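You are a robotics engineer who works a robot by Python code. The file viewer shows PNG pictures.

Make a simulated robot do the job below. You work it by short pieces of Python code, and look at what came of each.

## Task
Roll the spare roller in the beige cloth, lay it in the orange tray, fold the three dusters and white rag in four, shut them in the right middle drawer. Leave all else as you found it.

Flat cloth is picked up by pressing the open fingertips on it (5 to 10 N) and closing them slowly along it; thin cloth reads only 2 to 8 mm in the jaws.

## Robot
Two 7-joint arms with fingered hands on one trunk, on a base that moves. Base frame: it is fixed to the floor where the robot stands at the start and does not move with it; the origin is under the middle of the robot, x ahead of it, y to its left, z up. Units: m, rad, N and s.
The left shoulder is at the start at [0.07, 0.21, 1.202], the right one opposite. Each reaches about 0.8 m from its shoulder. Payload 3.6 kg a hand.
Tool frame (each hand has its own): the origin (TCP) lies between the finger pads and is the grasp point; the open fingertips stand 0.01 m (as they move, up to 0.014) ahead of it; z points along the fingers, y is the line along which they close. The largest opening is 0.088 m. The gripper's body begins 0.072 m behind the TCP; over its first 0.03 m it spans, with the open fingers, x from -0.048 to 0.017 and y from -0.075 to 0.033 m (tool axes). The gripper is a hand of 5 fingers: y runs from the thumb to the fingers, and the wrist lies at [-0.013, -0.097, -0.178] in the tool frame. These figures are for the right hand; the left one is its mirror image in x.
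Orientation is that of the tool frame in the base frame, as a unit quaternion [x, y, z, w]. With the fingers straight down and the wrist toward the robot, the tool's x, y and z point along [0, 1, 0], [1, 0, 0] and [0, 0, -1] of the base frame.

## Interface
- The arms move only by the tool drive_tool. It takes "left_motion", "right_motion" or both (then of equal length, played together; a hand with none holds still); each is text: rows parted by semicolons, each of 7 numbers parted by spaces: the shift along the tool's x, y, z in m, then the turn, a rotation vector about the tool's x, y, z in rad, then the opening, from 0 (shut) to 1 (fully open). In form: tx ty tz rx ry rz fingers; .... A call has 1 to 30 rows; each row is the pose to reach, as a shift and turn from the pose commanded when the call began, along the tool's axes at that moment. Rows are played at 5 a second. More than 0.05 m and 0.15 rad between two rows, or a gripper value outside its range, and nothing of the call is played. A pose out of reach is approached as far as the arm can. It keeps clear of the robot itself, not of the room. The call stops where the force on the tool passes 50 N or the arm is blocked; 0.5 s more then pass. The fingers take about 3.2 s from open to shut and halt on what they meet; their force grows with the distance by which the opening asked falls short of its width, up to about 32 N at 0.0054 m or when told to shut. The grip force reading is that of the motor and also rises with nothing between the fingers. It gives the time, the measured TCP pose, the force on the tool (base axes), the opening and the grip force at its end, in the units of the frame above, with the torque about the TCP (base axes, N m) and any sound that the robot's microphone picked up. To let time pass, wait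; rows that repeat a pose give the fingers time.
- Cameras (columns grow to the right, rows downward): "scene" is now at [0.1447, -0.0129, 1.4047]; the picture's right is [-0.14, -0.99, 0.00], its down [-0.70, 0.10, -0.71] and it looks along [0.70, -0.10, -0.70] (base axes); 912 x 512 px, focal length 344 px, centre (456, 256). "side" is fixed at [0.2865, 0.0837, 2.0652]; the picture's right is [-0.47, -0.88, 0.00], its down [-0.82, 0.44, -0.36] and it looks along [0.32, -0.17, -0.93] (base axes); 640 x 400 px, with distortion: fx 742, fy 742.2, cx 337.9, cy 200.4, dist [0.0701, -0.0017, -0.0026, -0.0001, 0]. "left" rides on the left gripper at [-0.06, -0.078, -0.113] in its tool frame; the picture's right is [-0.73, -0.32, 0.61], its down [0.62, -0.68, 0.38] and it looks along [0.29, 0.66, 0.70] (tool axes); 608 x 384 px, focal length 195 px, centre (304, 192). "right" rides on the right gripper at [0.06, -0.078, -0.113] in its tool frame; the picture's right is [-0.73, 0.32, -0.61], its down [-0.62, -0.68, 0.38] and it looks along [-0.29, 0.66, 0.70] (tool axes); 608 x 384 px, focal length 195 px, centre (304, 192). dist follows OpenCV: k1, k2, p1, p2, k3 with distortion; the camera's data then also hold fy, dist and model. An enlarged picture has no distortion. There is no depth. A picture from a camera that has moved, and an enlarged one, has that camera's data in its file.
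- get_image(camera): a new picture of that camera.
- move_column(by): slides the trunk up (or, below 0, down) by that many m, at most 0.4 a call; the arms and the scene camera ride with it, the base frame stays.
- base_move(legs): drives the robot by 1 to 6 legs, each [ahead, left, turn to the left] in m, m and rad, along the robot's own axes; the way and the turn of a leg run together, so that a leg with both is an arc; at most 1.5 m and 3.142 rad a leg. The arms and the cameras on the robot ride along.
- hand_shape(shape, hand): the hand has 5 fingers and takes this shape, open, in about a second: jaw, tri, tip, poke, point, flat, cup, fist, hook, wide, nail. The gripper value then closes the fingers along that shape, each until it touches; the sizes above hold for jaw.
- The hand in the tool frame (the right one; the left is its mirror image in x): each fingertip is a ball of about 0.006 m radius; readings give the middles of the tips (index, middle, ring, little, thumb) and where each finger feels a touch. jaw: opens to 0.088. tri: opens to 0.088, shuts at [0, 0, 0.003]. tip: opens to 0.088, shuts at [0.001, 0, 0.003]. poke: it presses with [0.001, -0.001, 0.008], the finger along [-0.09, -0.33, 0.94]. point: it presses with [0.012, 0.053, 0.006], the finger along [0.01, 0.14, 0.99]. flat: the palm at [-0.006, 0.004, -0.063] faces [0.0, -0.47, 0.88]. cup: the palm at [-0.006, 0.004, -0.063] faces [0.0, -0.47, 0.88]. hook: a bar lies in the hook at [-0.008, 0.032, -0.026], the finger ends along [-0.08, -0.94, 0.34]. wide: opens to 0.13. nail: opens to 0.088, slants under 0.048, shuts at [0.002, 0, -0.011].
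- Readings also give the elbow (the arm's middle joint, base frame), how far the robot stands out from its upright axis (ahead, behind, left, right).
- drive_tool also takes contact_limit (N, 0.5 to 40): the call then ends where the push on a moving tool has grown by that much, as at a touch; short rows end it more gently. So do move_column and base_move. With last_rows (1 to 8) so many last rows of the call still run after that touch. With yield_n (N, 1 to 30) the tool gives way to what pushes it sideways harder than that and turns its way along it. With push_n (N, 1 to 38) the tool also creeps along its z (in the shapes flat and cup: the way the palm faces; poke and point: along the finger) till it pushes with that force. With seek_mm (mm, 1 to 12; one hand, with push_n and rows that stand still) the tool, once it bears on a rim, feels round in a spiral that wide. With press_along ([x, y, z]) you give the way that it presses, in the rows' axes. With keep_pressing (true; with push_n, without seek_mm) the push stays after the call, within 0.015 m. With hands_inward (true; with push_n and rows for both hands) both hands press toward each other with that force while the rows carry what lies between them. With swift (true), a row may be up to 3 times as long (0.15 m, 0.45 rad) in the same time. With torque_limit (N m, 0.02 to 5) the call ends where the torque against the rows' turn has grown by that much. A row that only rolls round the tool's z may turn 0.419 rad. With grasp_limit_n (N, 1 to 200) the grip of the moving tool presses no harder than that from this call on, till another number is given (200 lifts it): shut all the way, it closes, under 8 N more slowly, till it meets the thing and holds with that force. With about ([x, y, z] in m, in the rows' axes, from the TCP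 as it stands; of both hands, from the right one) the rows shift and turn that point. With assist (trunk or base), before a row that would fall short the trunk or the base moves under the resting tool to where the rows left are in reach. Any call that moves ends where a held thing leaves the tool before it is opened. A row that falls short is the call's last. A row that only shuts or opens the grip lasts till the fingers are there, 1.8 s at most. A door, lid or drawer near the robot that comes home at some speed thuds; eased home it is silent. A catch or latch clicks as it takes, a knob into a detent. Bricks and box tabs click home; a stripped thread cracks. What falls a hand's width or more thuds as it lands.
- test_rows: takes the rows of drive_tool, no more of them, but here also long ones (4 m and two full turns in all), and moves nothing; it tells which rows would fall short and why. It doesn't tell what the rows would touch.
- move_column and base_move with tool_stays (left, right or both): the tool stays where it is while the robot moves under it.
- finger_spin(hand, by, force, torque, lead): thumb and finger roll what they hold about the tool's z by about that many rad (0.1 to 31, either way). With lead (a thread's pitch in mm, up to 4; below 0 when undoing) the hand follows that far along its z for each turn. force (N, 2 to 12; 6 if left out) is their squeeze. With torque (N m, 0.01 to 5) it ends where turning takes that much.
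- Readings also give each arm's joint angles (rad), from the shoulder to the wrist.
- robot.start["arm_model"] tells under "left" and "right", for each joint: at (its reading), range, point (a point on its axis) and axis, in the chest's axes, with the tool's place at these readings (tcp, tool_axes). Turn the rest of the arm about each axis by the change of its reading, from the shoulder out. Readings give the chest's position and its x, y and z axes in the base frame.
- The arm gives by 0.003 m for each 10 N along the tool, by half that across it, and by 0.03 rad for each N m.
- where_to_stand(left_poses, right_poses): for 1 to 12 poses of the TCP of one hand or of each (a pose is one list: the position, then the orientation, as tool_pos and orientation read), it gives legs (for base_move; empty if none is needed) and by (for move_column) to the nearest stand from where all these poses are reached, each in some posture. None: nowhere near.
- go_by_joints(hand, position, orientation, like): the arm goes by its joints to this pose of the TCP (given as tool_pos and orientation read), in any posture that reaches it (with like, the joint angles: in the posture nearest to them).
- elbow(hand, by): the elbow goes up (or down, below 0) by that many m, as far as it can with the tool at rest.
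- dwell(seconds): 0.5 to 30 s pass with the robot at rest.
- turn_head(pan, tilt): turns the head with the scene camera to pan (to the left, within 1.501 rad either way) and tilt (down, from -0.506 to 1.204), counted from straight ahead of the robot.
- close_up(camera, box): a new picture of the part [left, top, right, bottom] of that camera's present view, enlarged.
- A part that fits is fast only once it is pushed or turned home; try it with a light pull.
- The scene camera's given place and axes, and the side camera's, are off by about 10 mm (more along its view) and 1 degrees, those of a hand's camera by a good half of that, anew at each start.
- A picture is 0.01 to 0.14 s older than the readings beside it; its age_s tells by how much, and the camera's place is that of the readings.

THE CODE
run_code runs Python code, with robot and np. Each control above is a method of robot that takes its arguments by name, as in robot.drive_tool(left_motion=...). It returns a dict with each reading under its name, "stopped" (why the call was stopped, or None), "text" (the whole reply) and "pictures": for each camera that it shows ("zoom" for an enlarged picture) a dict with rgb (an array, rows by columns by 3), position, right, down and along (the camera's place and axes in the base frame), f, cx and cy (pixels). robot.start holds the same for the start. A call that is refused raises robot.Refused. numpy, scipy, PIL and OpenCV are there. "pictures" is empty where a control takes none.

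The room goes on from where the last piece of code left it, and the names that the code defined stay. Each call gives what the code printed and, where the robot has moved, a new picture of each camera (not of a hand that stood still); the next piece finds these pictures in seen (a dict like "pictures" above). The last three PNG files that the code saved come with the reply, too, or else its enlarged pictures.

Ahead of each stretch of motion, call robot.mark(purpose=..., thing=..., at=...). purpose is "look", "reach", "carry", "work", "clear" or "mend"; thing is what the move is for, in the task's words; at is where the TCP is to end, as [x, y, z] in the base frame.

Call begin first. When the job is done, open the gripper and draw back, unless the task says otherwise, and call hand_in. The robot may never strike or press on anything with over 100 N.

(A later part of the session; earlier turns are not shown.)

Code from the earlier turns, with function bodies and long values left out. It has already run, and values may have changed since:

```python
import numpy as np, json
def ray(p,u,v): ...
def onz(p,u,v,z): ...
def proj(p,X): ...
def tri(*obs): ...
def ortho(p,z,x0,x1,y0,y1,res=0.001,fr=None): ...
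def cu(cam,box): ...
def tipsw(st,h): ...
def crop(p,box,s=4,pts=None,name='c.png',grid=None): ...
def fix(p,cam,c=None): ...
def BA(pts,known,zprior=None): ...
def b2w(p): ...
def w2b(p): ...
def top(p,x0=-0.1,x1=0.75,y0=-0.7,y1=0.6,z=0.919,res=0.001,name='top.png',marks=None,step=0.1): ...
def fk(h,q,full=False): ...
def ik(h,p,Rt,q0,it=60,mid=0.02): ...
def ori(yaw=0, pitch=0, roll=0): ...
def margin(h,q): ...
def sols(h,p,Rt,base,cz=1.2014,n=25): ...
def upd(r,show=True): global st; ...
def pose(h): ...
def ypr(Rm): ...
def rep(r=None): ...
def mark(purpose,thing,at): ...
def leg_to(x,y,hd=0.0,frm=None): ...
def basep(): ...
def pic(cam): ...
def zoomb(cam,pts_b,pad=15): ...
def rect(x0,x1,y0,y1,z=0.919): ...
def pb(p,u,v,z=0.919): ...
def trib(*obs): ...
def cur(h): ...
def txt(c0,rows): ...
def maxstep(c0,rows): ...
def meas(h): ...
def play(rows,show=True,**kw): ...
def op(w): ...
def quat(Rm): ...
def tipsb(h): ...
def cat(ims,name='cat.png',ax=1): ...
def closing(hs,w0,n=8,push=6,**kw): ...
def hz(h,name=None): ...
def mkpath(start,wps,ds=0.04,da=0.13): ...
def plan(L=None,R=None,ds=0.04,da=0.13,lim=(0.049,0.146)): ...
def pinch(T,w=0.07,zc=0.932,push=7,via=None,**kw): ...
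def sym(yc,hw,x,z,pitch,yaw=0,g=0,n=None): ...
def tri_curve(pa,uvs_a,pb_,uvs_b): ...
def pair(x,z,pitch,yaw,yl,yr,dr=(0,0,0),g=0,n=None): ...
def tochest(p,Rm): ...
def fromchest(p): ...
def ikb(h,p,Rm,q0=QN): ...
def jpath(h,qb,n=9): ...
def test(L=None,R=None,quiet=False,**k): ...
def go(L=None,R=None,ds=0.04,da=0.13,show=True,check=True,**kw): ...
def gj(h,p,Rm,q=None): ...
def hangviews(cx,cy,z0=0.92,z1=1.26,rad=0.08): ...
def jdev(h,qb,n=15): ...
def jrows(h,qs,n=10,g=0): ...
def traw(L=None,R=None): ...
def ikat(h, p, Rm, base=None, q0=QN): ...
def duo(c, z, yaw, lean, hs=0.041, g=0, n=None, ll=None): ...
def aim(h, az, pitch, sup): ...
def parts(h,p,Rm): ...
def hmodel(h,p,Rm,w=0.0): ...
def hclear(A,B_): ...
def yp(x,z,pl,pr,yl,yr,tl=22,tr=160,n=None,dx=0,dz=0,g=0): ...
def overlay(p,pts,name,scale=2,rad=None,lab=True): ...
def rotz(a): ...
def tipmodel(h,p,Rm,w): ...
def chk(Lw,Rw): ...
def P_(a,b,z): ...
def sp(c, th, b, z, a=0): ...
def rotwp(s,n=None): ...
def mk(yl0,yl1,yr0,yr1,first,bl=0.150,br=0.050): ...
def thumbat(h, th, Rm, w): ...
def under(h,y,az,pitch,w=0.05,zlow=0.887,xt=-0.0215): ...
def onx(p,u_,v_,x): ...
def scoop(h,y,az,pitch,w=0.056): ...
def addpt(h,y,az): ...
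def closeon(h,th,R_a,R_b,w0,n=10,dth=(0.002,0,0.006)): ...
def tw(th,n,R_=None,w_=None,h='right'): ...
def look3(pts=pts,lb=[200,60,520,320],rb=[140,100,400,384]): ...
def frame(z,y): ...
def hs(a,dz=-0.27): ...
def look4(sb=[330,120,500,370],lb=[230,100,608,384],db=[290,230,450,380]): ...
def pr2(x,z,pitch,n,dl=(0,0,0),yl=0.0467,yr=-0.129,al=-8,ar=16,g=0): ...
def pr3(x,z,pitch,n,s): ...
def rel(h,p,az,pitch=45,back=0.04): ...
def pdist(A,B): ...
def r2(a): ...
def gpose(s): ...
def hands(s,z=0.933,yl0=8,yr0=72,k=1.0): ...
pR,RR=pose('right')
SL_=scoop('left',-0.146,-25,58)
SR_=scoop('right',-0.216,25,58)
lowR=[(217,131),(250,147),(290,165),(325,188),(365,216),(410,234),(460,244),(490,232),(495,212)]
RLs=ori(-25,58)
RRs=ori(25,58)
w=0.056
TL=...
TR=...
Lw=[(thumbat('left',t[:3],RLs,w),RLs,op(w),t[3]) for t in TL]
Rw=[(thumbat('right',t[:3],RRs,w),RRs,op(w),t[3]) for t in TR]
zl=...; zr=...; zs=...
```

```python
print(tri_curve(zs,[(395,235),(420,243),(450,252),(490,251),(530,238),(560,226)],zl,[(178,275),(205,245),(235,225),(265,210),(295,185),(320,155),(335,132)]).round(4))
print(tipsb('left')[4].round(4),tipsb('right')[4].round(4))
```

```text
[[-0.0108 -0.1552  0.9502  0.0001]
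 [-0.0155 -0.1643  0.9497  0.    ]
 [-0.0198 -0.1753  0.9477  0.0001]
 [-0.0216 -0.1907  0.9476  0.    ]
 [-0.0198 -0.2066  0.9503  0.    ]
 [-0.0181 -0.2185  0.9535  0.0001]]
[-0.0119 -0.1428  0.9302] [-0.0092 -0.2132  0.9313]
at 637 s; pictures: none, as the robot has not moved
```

```python
Lw=[w_+(1,) for w_ in closeon('left',tipsb('left')[4],pose('left')[1],ori(-25,44),0.0577,n=10,dth=(0.001,0,0.005))]
Rw=[w_+(1,) for w_ in closeon('right',tipsb('right')[4],pose('right')[1],ori(25,44),0.054,n=10,dth=(0.001,0,0.005))]
Lw.append(Lw[-1][:3]+(2,)); Rw.append(Rw[-1][:3]+(2,))
print(chk(Lw,Rw))
mark('work','green duster, near end',(Lw[-1][0]+Rw[-1][0])/2)
r=go(Lw,Rw)
zs,zl,zr,zd=look3([(-0.06,-0.28,0.89),(-0.06,-0.08,0.89),(0.08,-0.28,0.93),(0.08,-0.08,0.93)],lb=[240,120,440,300],rb=[170,120,370,300])
```

```text
(12, np.float64(0.057), np.float64(0.068), np.float64(0.026), 0)
t=640.1 stop=None base=[-0.456 -0.104  0.   ] cz=1.196
  L p=[-0.0079 -0.1446  0.941 ] ypr=[-25.2  44.2   0.3] w=0.0000 g=13.9 F=[-1.1 -2.  -0.2] q=[0.16, 0.33, -0.91, 2.19, -0.52, -0.84, 0.79]
  R p=[-0.0053 -0.211   0.9422] ypr=[25.1 44.  -0.1] w=0.0000 g=13.8 F=[-0.8  2.9  2.4] q=[1.14, 1.06, -1.91, 2.35, -0.71, -0.98, 1.86]
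  | left_mean force: [-1.05, -0.96, -0.35] | right_mean force: [-1.1, 1.08, 2.44] | left joints allow a turn about the tool's z of: [2.094, -0.698] | right joints allow a turn about the tool's z of: [0.524, -4.538]
at 640 s; pictures: scene, right, left, side, a.png, b.png, c.png
```

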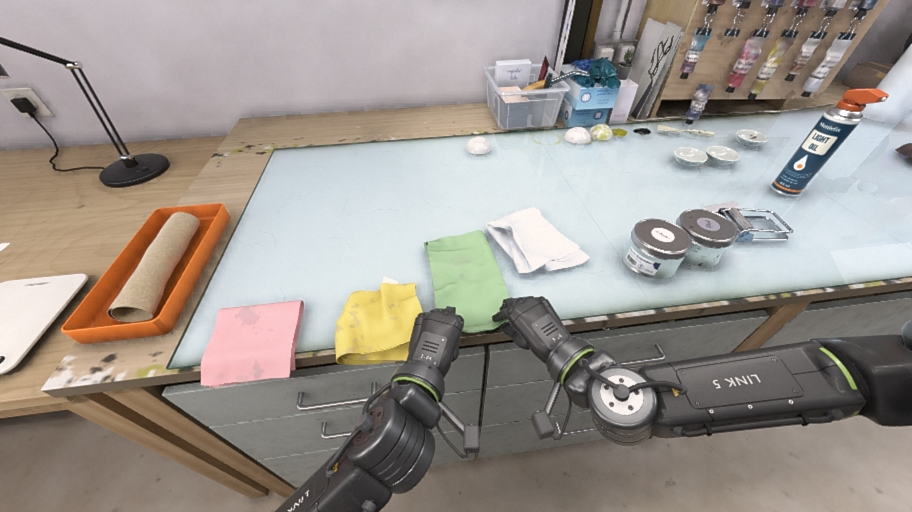

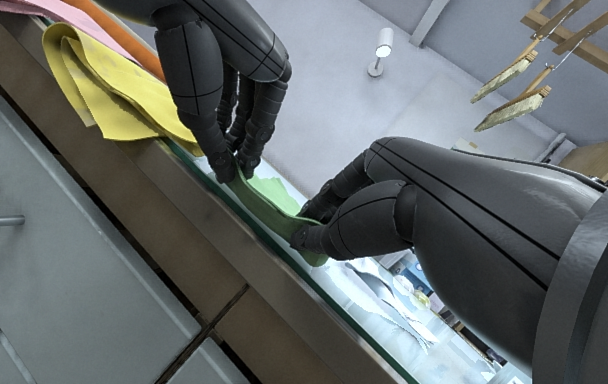

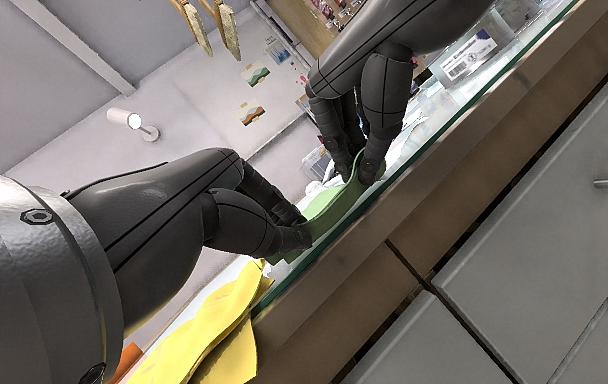

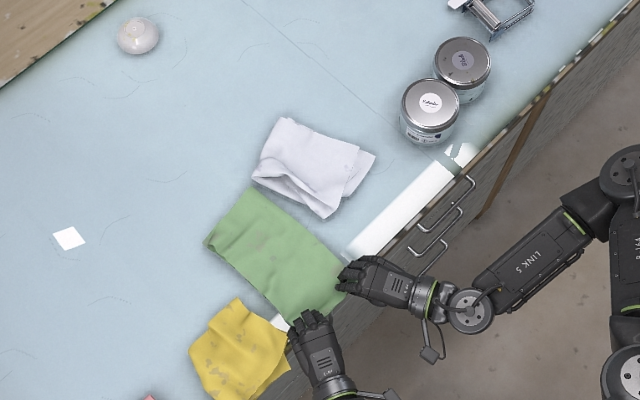

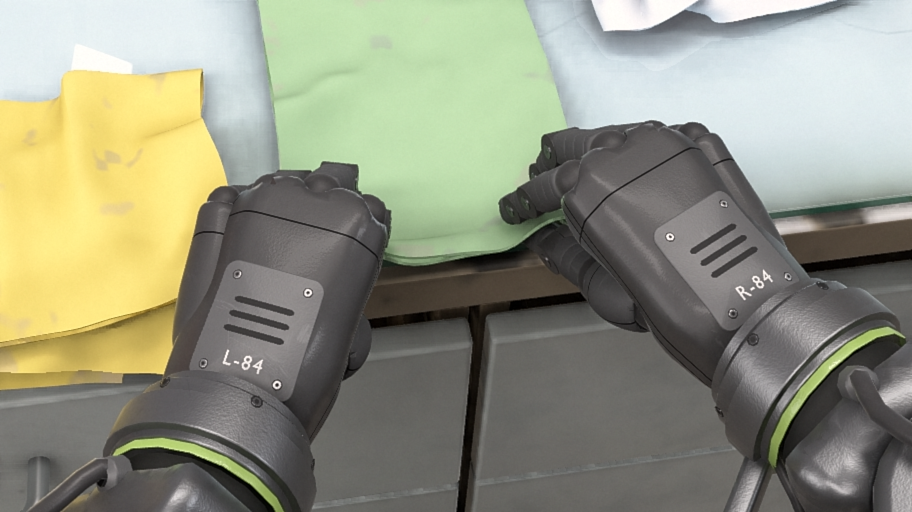

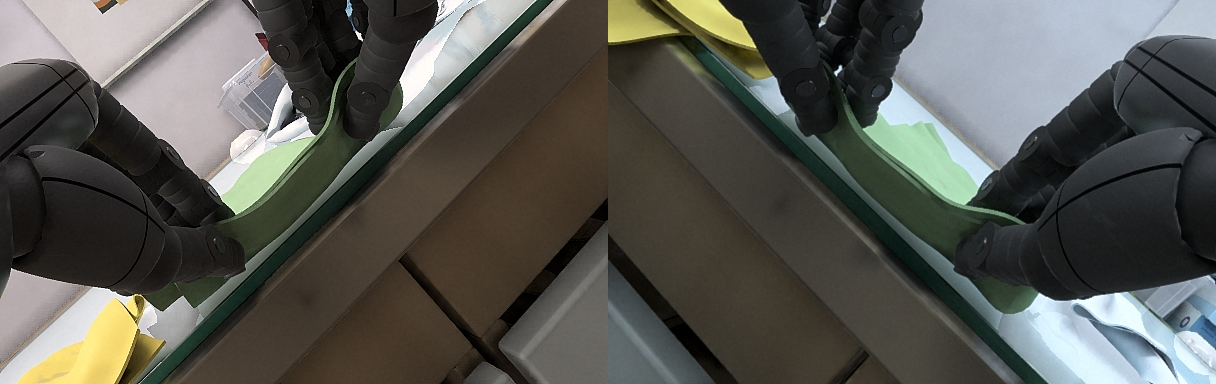

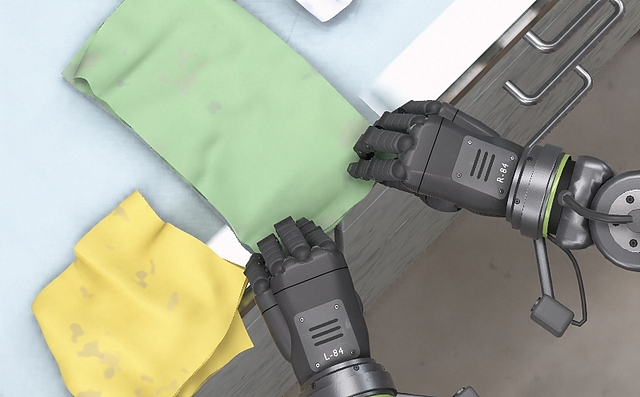

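```python
yl,yr=-0.1455,-0.210
def P(x,z,p,n=None,dx=0,dy=0): return pair(x+dx,z,p,25,yl+dy,yr+dy,dr=(0.002,0,0),n=n)
up=[P(-0.005,1.0,44,n=3),P(0.015,1.10,35,n=3),P(0.005,1.188,26,n=4)]
rest=[(-0.05,1.055,30),(0.02,1.03,28),(0.10,0.998,24),(0.196,0.985,26),(0.165,1.012,27),(0.11,1.022,30),(0.055,1.003,35),(0.022,0.972,40),(-0.02,0.94,45)]
W=up+[P(*a,dx=0.069) for a in rest]
print(test([w[0] for w in W],[w[1] for w in W]),chk([w[0] for w in W],[w[1] for w in W]))
```

```text
32 rows: every row is in reach
True (32, np.float64(0.065), np.float64(0.066), np.float64(0.015), 18)
at 640 s; pictures: scene, side
```

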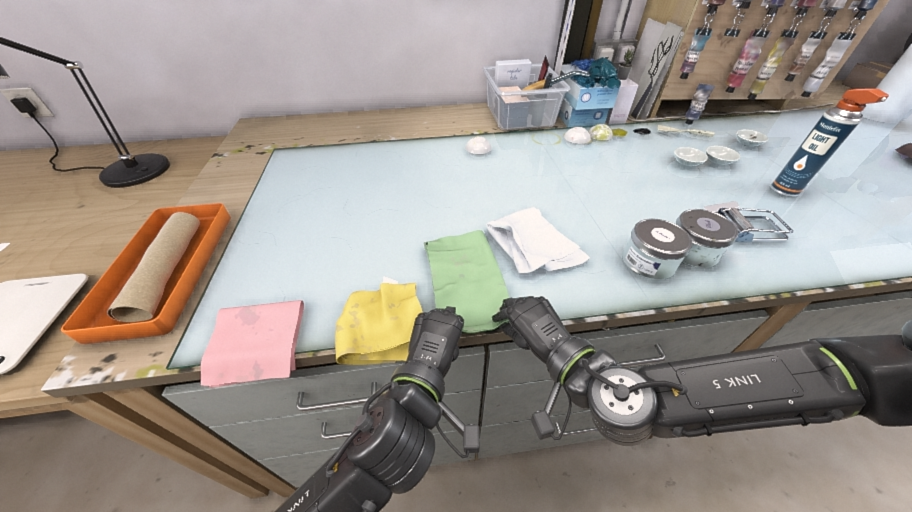

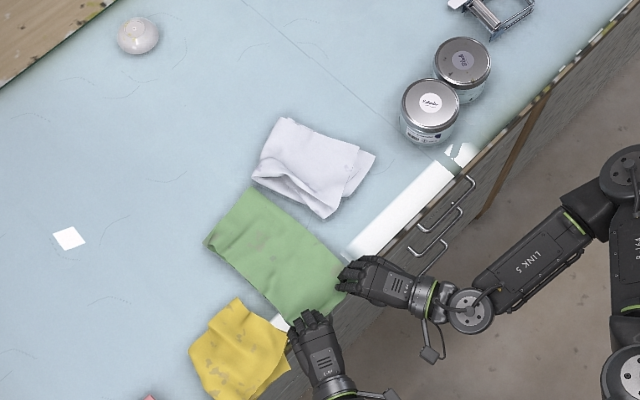

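```python
mark('work','green duster, second fold',(0.005,-0.178,1.188))
r=go([w[0] for w in up],[w[1] for w in up],show=False)
upd(robot.base_move(legs=[leg_to(-0.525,basep()[1])]),False); rep()
zs,zl,pr,zd=look4(sb=[400,130,620,380],lb=[230,100,608,384],db=[270,200,450,380])
```

```text
t=645.6 stop=None base=[-0.523 -0.104  0.   ] cz=1.195
  L p=[-0.0616 -0.1456  1.1869] ypr=[-24.7  25.7  -0.1] w=0.0000 g=13.7 F=[-0.8 -1.  -0.9] q=[1.97, 0.5, -1.55, 2.21, 0.89, -1.29, 1.47]
  R p=[-0.0604 -0.2093  1.1871] ypr=[24.9 26.   0. ] w=0.0000 g=13.9 F=[-1.4  1.2  1.5] q=[2.07, 1.06, -1.66, 2.4, 1.02, -1.02, 1.18]
at 647 s; pictures: scene, right, left, side, a.png, b.png, c.png
```

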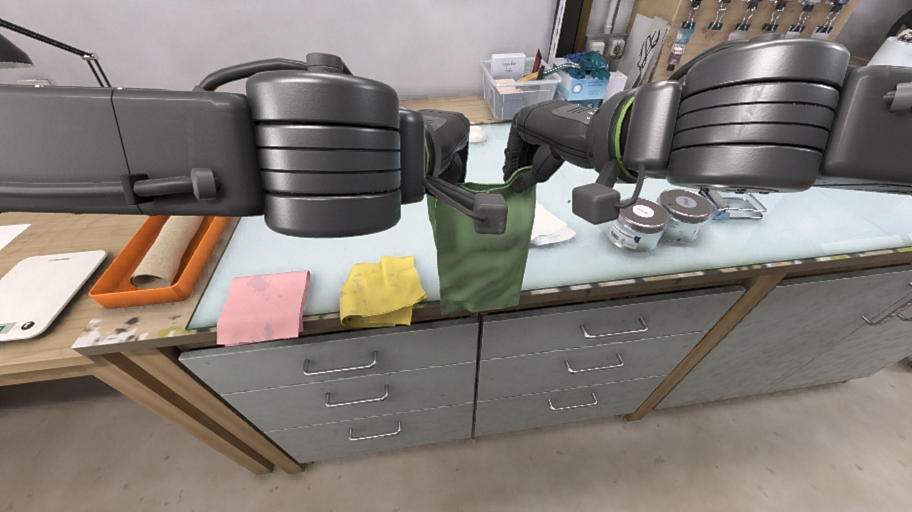

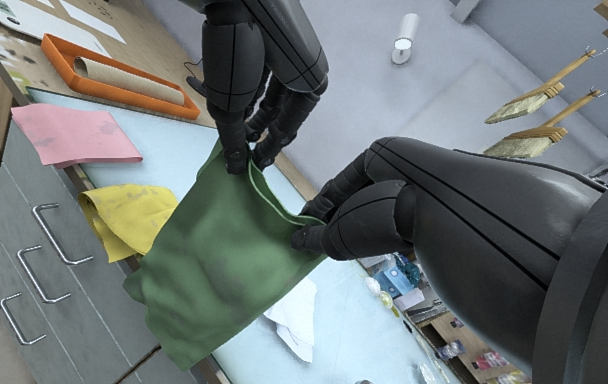

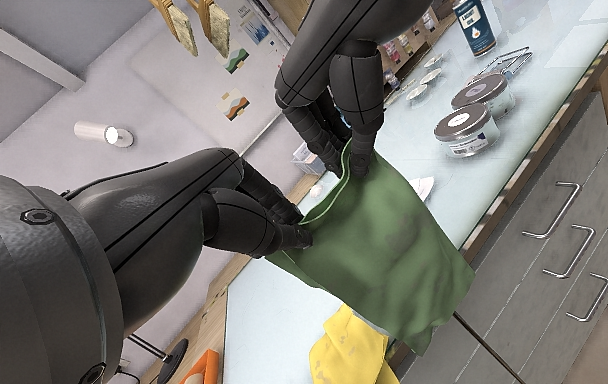

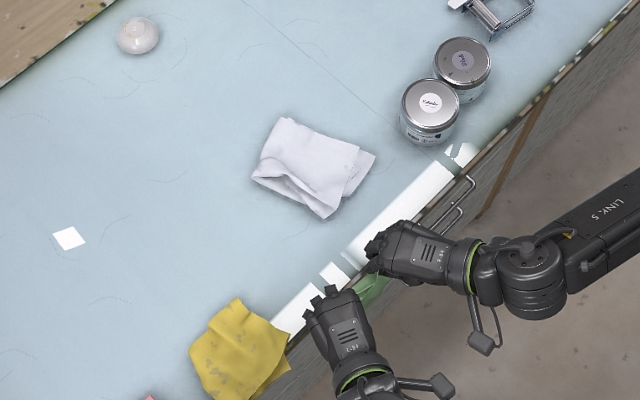

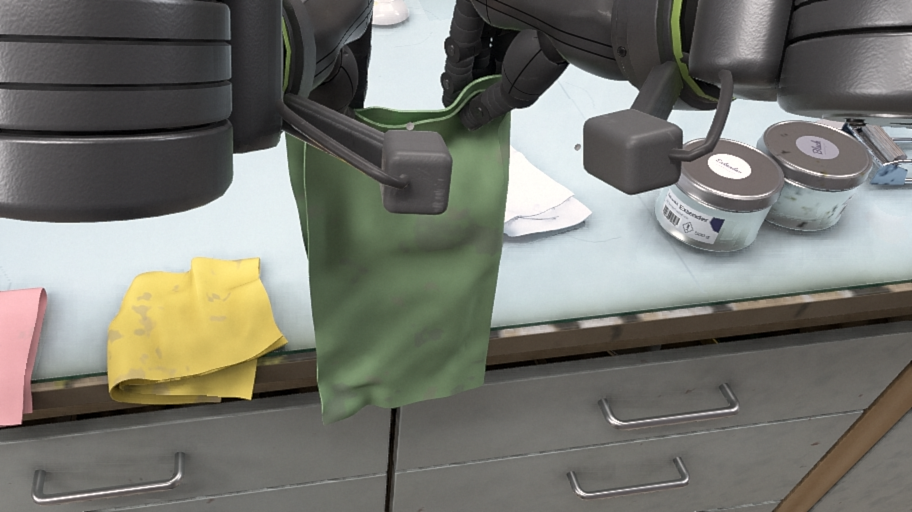

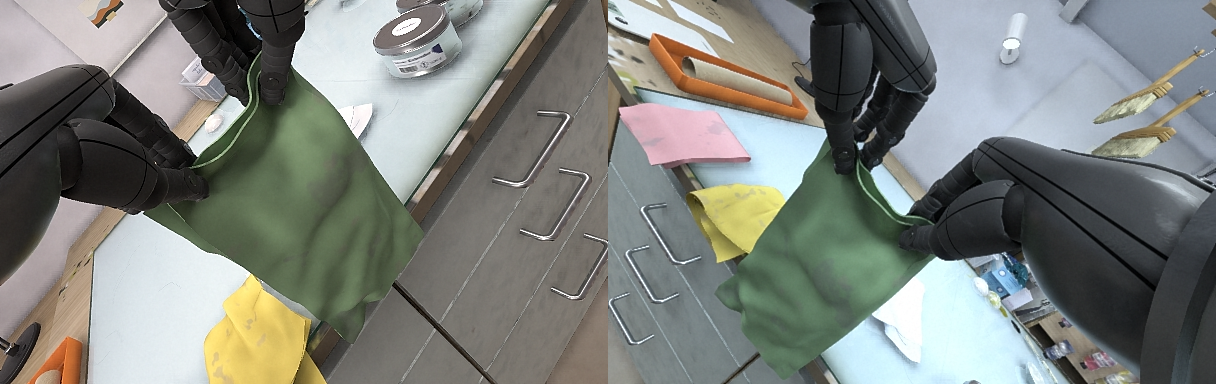

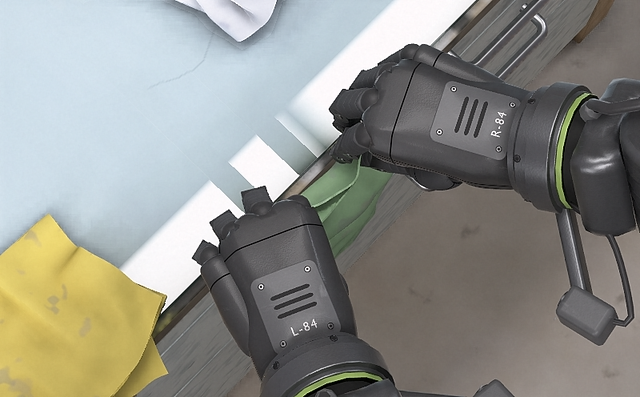

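```python
W=[P(-0.058,1.13,28,n=2,dy=-0.002),P(-0.048,1.065,30,n=3,dy=-0.004),P(0.02,1.03,28,n=3,dy=-0.004),P(0.10,0.998,24,n=3,dy=-0.004),P(0.178,0.985,26,n=4,dy=-0.004)]
mark('work','green duster, second fold',(0.178,-0.18,0.985))
r=go([w[0] for w in W],[w[1] for w in W])
zs,zl,pr,zd=look4(sb=[400,200,560,340],lb=[230,100,608,384],db=[200,180,400,360])
```

```text
t=650.4 stop=None base=[-0.523 -0.104  0.   ] cz=1.196
  L p=[ 0.1771 -0.1495  0.9859] ypr=[-25.4  25.9   0.3] w=0.0000 g=13.7 F=[-1.  -1.5 -0.6] q=[1.59, 0.22, -1.92, 1.21, 0.54, -0.52, 1.37]
  R p=[ 0.1794 -0.214   0.9865] ypr=[25.2 26.1 -0.1] w=0.0000 g=13.7 F=[-1.   1.8  1.6] q=[1.61, 0.6, -1.93, 1.39, 0.59, -0.33, 1.2]
  | left joints allow a turn about the tool's z of: [1.047, -1.571] | right joints allow a turn about the tool's z of: [2.269, -1.222]
at 650 s; pictures: scene, right, left, side, a.png, b.png, c.png
```

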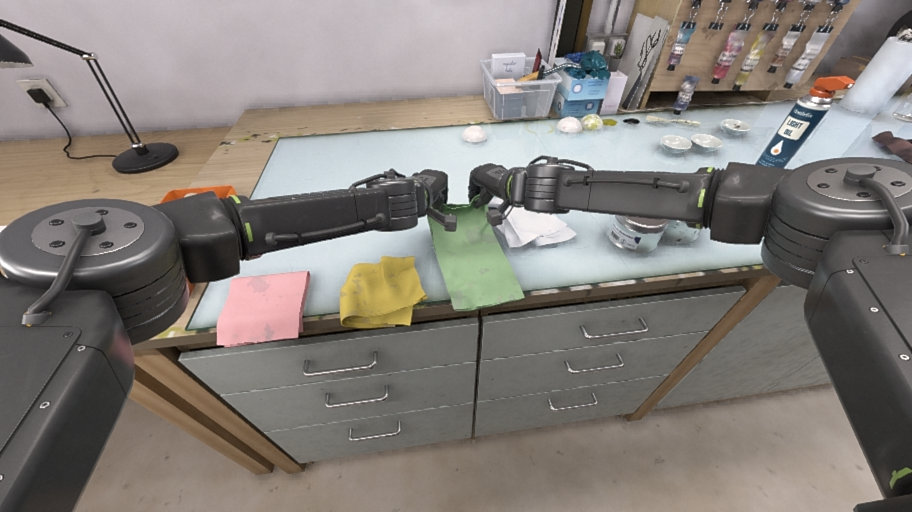

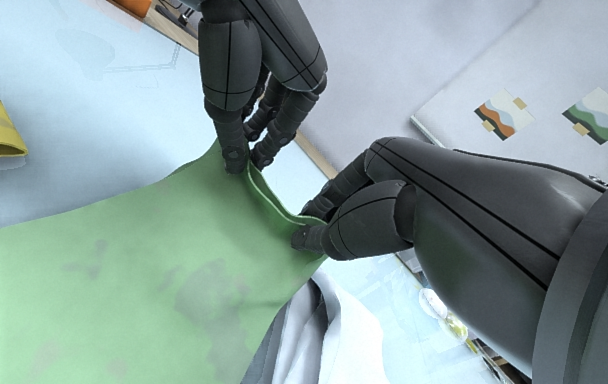

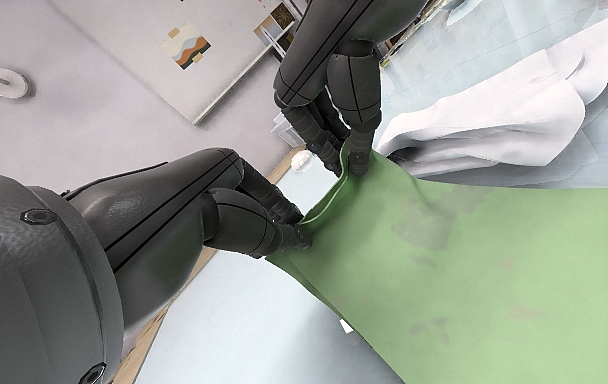

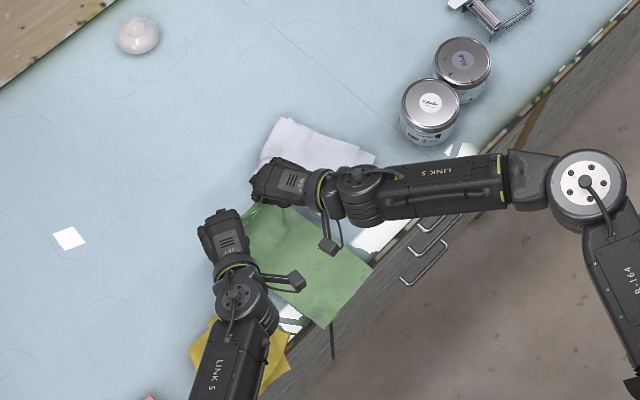

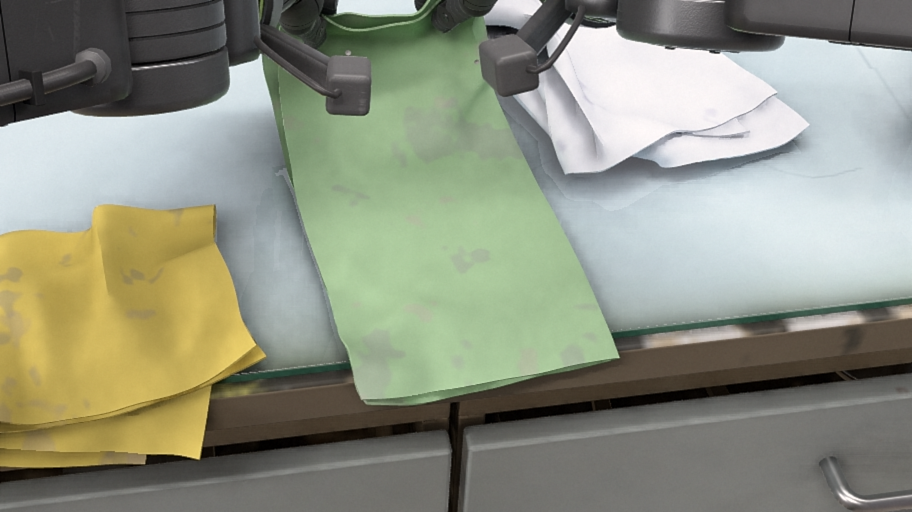

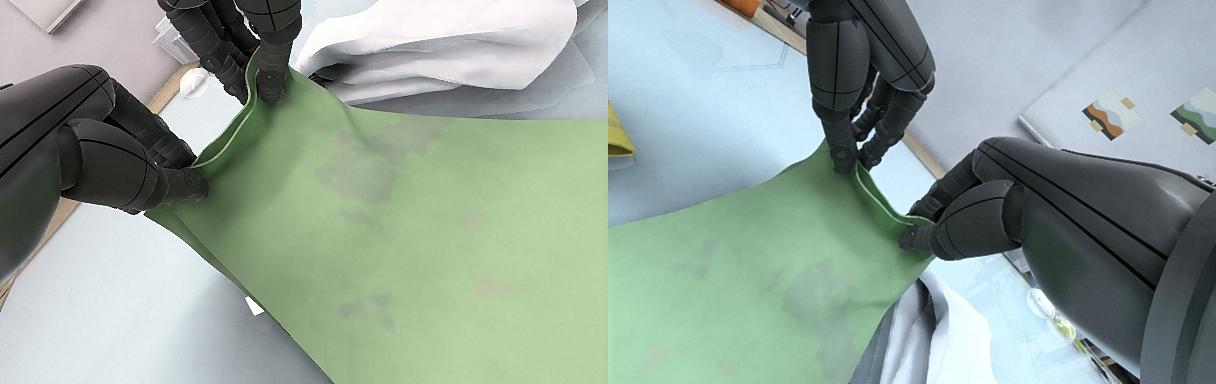

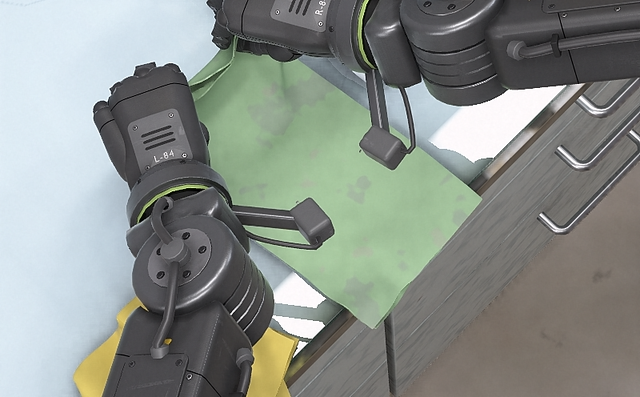

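```python
print('NL',trib((zs,361,399),(zd,373,328)),'NR',trib((zs,619,358),(zd,482,198)))
print('sides',pb(zs,318,270,0.922).round(4),pb(zs,296,200,0.925).round(4),pb(zs,582,265,0.924).round(4),pb(zs,545,197,0.926).round(4))
```

```text
NL (array([-0.0263, -0.145 ,  0.9228]), [0.0003, 0.0003]) NR (array([-0.0151, -0.27  ,  0.9155]), [0.0002, 0.0002])
sides [ 0.056  -0.1341  0.922 ] [ 0.1042 -0.128   0.925 ] [ 0.0383 -0.2653  0.924 ] [ 0.0863 -0.2578  0.926 ]
at 650 s; pictures: none, as the robot has not moved
```

```python
def PP(x,y,z,p,a,n,sp=0.0645,g=0):
    d=r2(a)@np.array([0,sp/2]); return (np.array([x+d[0]-0.001,y+d[1],z]),ori(-25+a,p),g,n),(np.array([x-d[0]+0.001,y-d[1],z]),ori(25+a,p),g,n)
W=[PP(0.148,-0.187,1.012,27,2,2),PP(0.093,-0.196,1.022,30,4,2),PP(0.041,-0.204,1.003,35,5,2),PP(0.009,-0.208,0.972,40,5,2),PP(-0.003,-0.2095,0.952,43,5,2)]
mark('work','green duster, second fold',(-0.003,-0.21,0.95))
r=go([w[0] for w in W],[w[1] for w in W])
zs,zl,zr,zd=look3([(-0.06,-0.30,0.89),(-0.06,-0.10,0.89),(0.12,-0.30,0.93),(0.12,-0.10,0.93)],lb=[240,120,440,320],rb=[170,120,370,320])
```

```text
t=653.0 stop=None base=[-0.524 -0.104  0.   ] cz=1.195
  L p=[-0.0077 -0.1789  0.9521] ypr=[-19.5  43.   -0.3] w=0.0000 g=14.0 F=[-1.3  0.1 -0.3] q=[1.35, 0.3, -1.95, 1.94, -0.26, -1.36, 1.87]
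  R p=[-0.0004 -0.2419  0.9516] ypr=[29.9 43.  -0. ] w=0.0000 g=13.7 F=[-1.   1.1  2.5] q=[0.92, 1.11, -1.44, 2.11, -0.57, -0.52, 1.76]
  | left joints allow a turn about the tool's z of: [3.491, -0.698] | right joints allow a turn about the tool's z of: [1.047, -5.061]
at 653 s; pictures: scene, right, left, side, a.png, b.png, c.png
```

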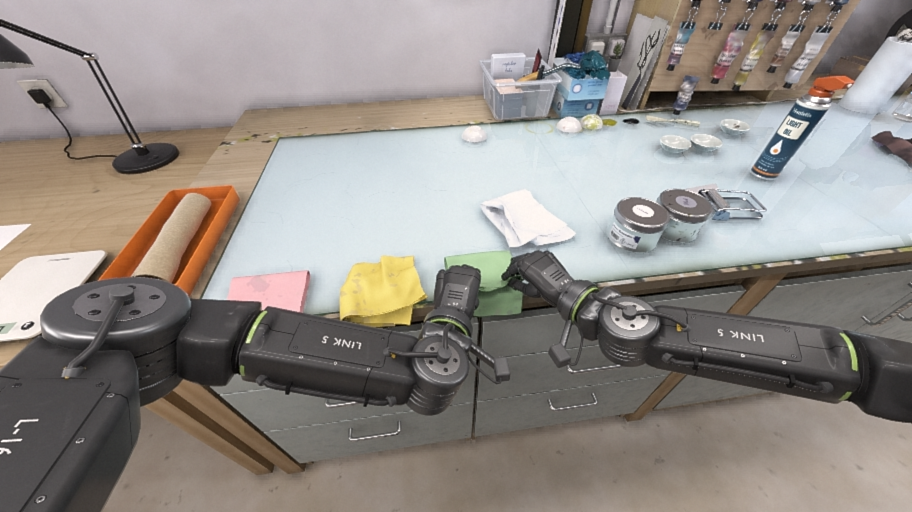

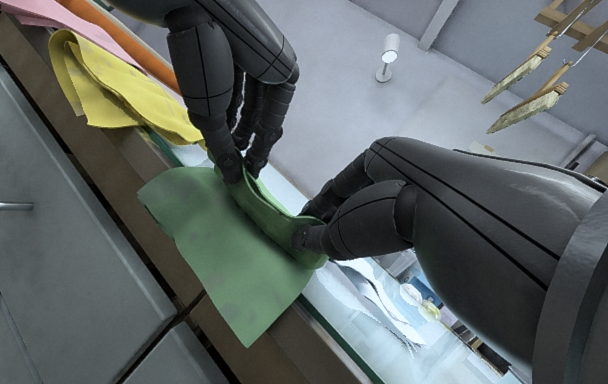

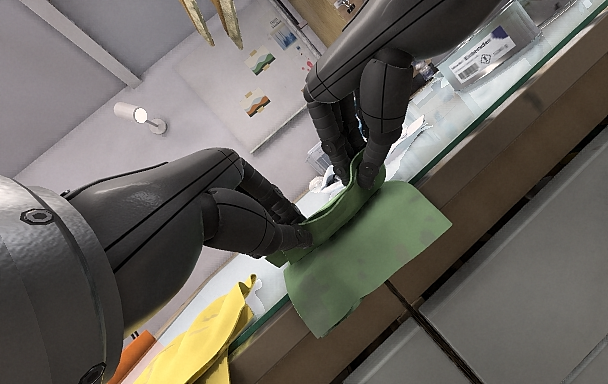

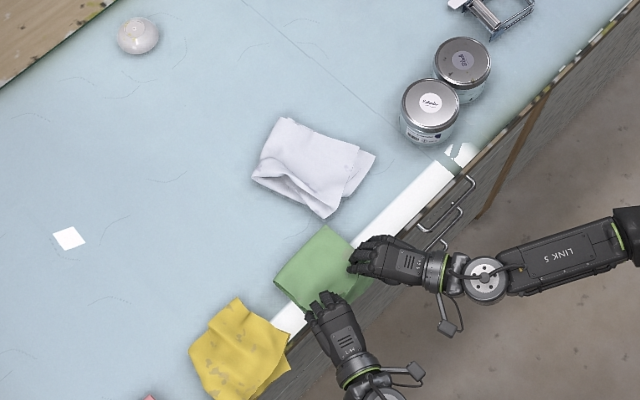

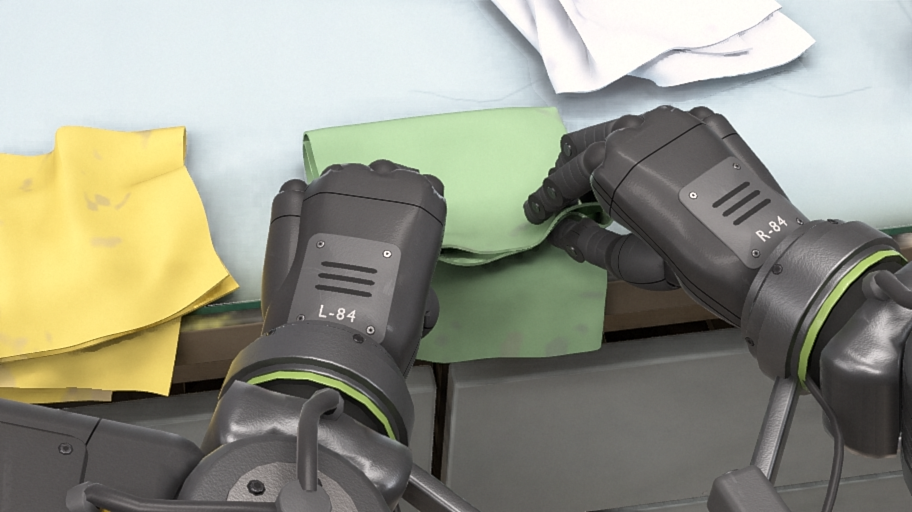

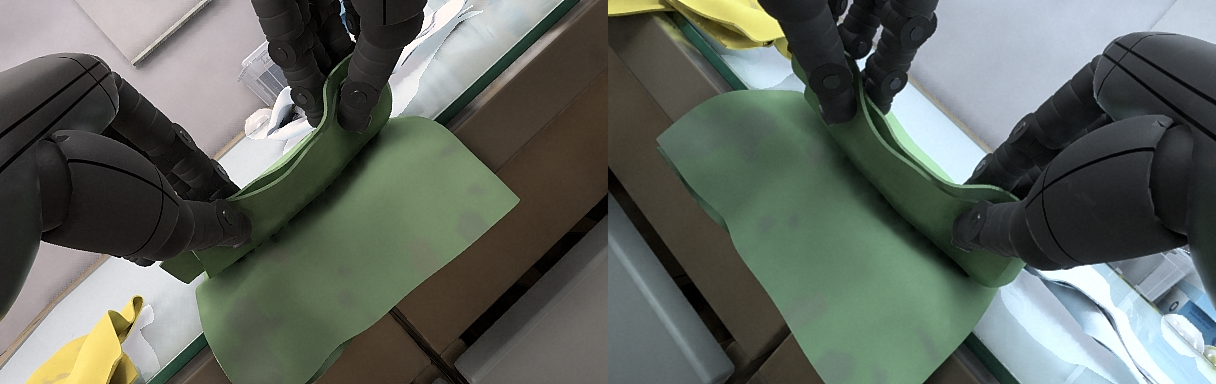

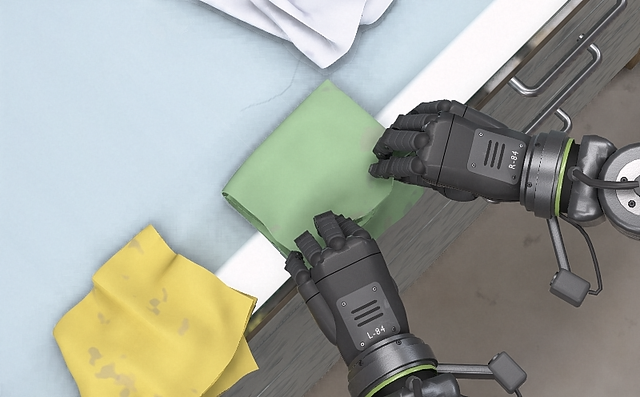

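```python
pl=pic('left'); pr=pic('right')
print('NL',trib((pl,319,339),(pr,137,194)),'NR',trib((pl,452,224),(pr,247,348),(zs,602,349)))
print('crease',trib((zs,304,133),(zd,223,192)),trib((zs,555,107),(zd,328,80)))
print('upper edge',tri_curve(zs,[(445,248),(480,252),(520,245),(560,213)],zl,[(228,200),(260,182),(295,155),(322,125),(330,85),(345,60)]).round(4))
print('right side',tri_curve(zl,[(490,172),(455,137),(420,117),(395,118)],pr,[(247,348),(270,324),(295,298),(308,282),(313,270)]).round(4))
print('c-left upper',trib((zl,161,265),(zd,298,268)))
```

```text
NL (array([-0.0309, -0.1439,  0.8953]), [0.0003, 0.0003]) NR (array([-0.0245, -0.2648,  0.8841]), [0.0013, 0.0002, 0.0014])
crease (array([ 0.0823, -0.142 ,  0.9364]), [0.0003, 0.0003]) (array([ 0.091 , -0.2685,  0.9275]), [0.0003, 0.0003])
upper edge [[-0.011  -0.1923  0.9525  0.    ]
 [-0.0145 -0.2067  0.9514  0.0001]
 [-0.013  -0.2245  0.9512  0.0001]
 [-0.0058 -0.243   0.9607  0.    ]]
right side [[-0.0168 -0.2656  0.8954  0.    ]
 [-0.0117 -0.2665  0.9126  0.    ]
 [ 0.0027 -0.2677  0.9231  0.    ]
 [ 0.0234 -0.2676  0.9237  0.    ]]
c-left upper (array([-0.0044, -0.1418,  0.9515]), [0.0036, 0.0036])
at 653 s; pictures: none, as the robot has not moved
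```

```python
pa=[0,-float(np.sin(np.radians(43))),float(np.cos(np.radians(43)))]
W=[PP(0.004,-0.2085,0.9365,43,4,3)]
mark('mend','green duster, second fold',(0.045,-0.187,0.934))
r=go([w[0] for w in W],[w[1] for w in W],show=False)
W=[PP(0.005,-0.2085,0.934,43,4,3),PP(0.020,-0.196,0.934,43,3,2),PP(0.046,-0.186,0.934,43,2,3)]
r=go([w[0] for w in W],[w[1] for w in W],push_n=3,press_along=pa)
zs,zl,zr,zd=look3([(-0.06,-0.30,0.89),(-0.06,-0.10,0.89),(0.14,-0.30,0.93),(0.14,-0.10,0.93)],lb=[240,120,520,384],rb=[90,120,370,384])
```

```text
t=656.4 stop=None base=[-0.524 -0.104  0.   ] cz=1.195
  L p=[ 0.0432 -0.1539  0.9362] ypr=[-23.3  42.6   0.4] w=0.0000 g=13.9 F=[-1.3 -0.   1.8] q=[1.35, 0.38, -1.95, 1.8, -0.32, -1.09, 1.91]
  R p=[ 0.0481 -0.2177  0.937 ] ypr=[27.  43.  -0.1] w=0.0000 g=14.4 F=[-1.2  0.7  2.6] q=[0.94, 0.93, -1.44, 1.93, -0.5, -0.55, 1.7]
  | left joints allow a turn about the tool's z of: [5.76, -0.524] | right joints allow a turn about the tool's z of: [1.047, -5.061]
at 656 s; pictures: scene, right, left, side, a.png, b.png, c.png
```

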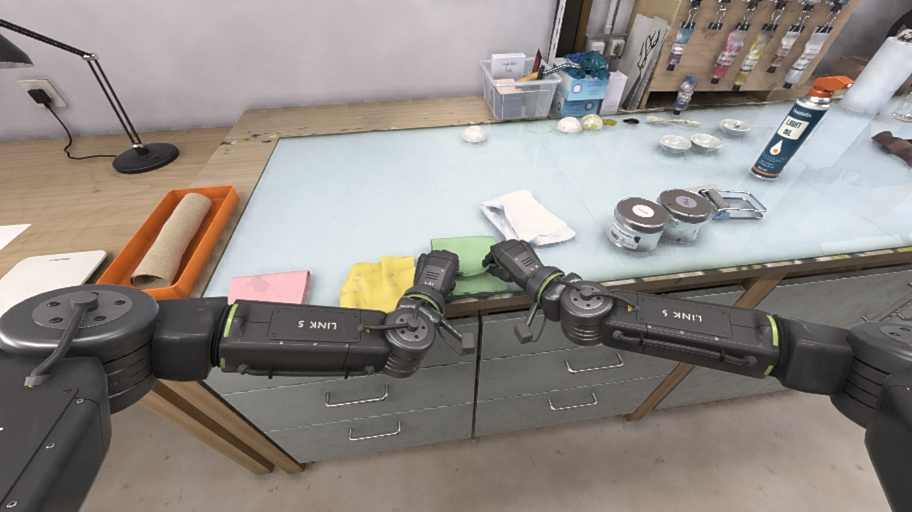

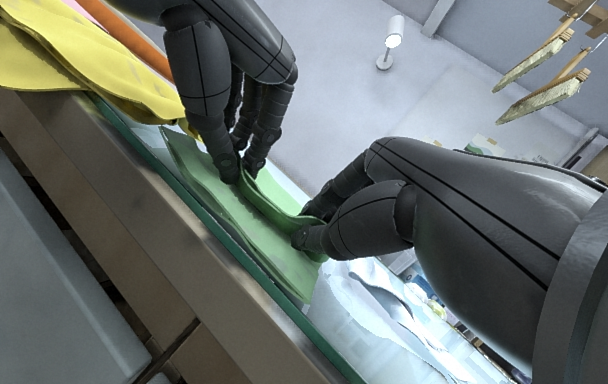

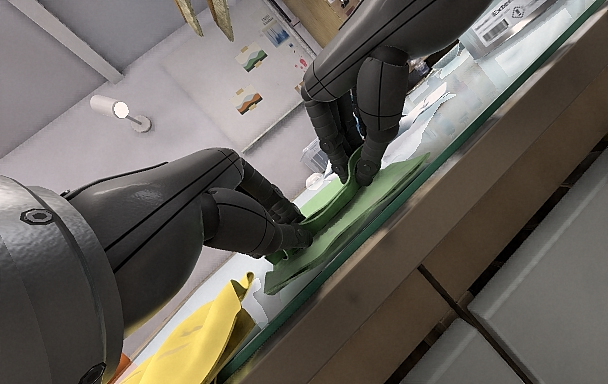

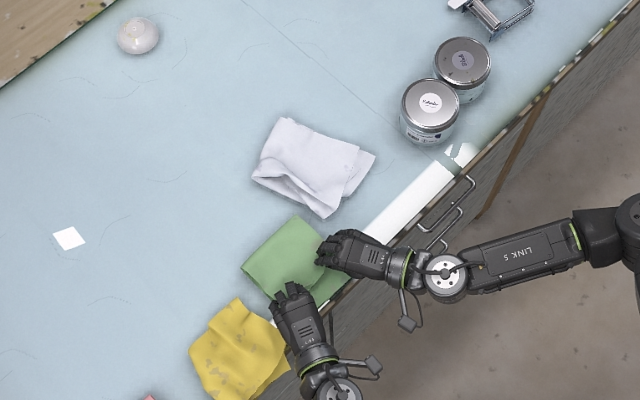

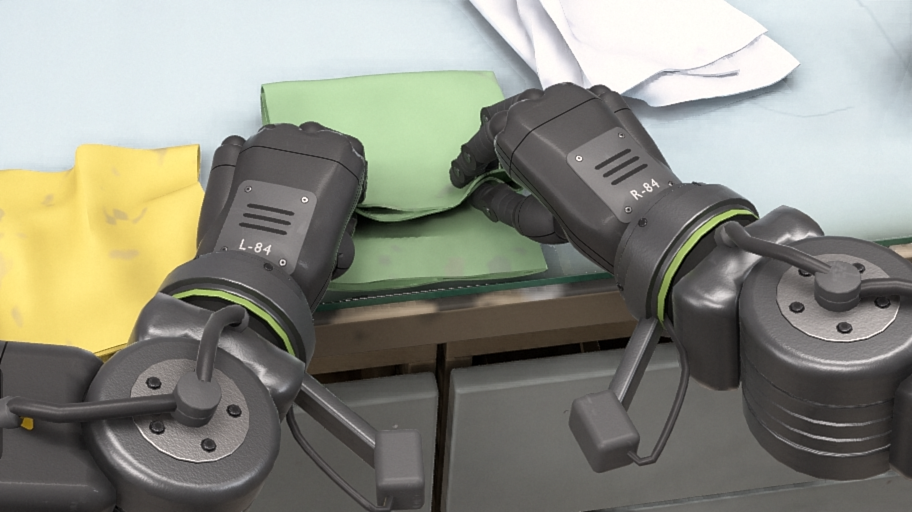

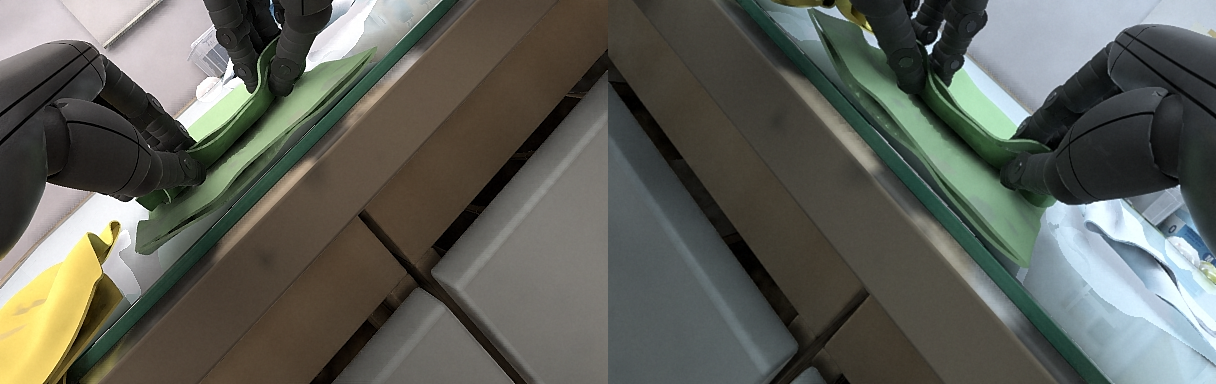

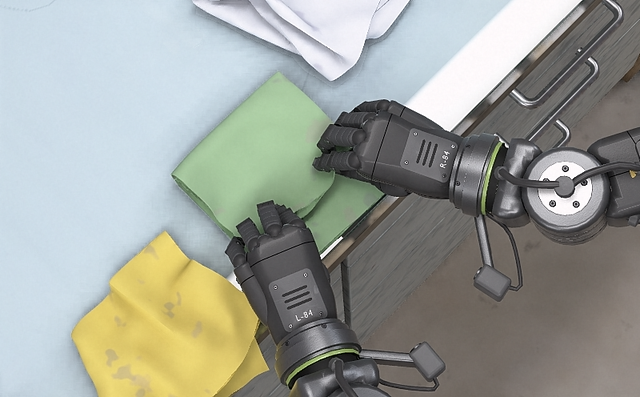

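```python
print('NL',trib((zl,137,252),(zr,200,8)),'NR',trib((zl,376,48),(zr,420,266)))
W=[PP(0.058,-0.186,0.972,38,2,2),PP(0.050,-0.186,0.992,36,2,2),PP(0.028,-0.187,0.978,40,2,2),PP(0.013,-0.187,0.952,43,2,2)]
mark('work','green duster, second fold',(0.013,-0.187,0.95))
r=go([w[0] for w in W],[w[1] for w in W])
zs,zl,zr,zd=look3([(-0.06,-0.30,0.89),(-0.06,-0.10,0.89),(0.14,-0.30,0.93),(0.14,-0.10,0.93)],lb=[240,120,520,384],rb=[90,120,370,384])
```

```text
NL (array([ 0.003 , -0.1199,  0.9318]), [0.0003, 0.0003]) NR (array([ 0.0026, -0.2429,  0.9238]), [0.0003, 0.0003])
t=658.7 stop=None base=[-0.524 -0.104  0.   ] cz=1.196
  L p=[ 0.011  -0.1548  0.9511] ypr=[-23.  43.   0.] w=0.0000 g=13.7 F=[-0.9 -0.1  0.3] q=[1.37, 0.4, -1.96, 1.94, -0.31, -1.2, 1.89]
  R p=[ 0.0153 -0.2192  0.9517] ypr=[26.5 42.9  0.2] w=0.0000 g=13.9 F=[-0.8  1.1  2.4] q=[0.97, 1.01, -1.49, 2.08, -0.48, -0.64, 1.69]
  | left joints allow a turn about the tool's z of: [4.189, -0.349] | right joints allow a turn about the tool's z of: [1.047, -5.061]
at 659 s; pictures: scene, right, left, side, a.png, b.png, c.png
```

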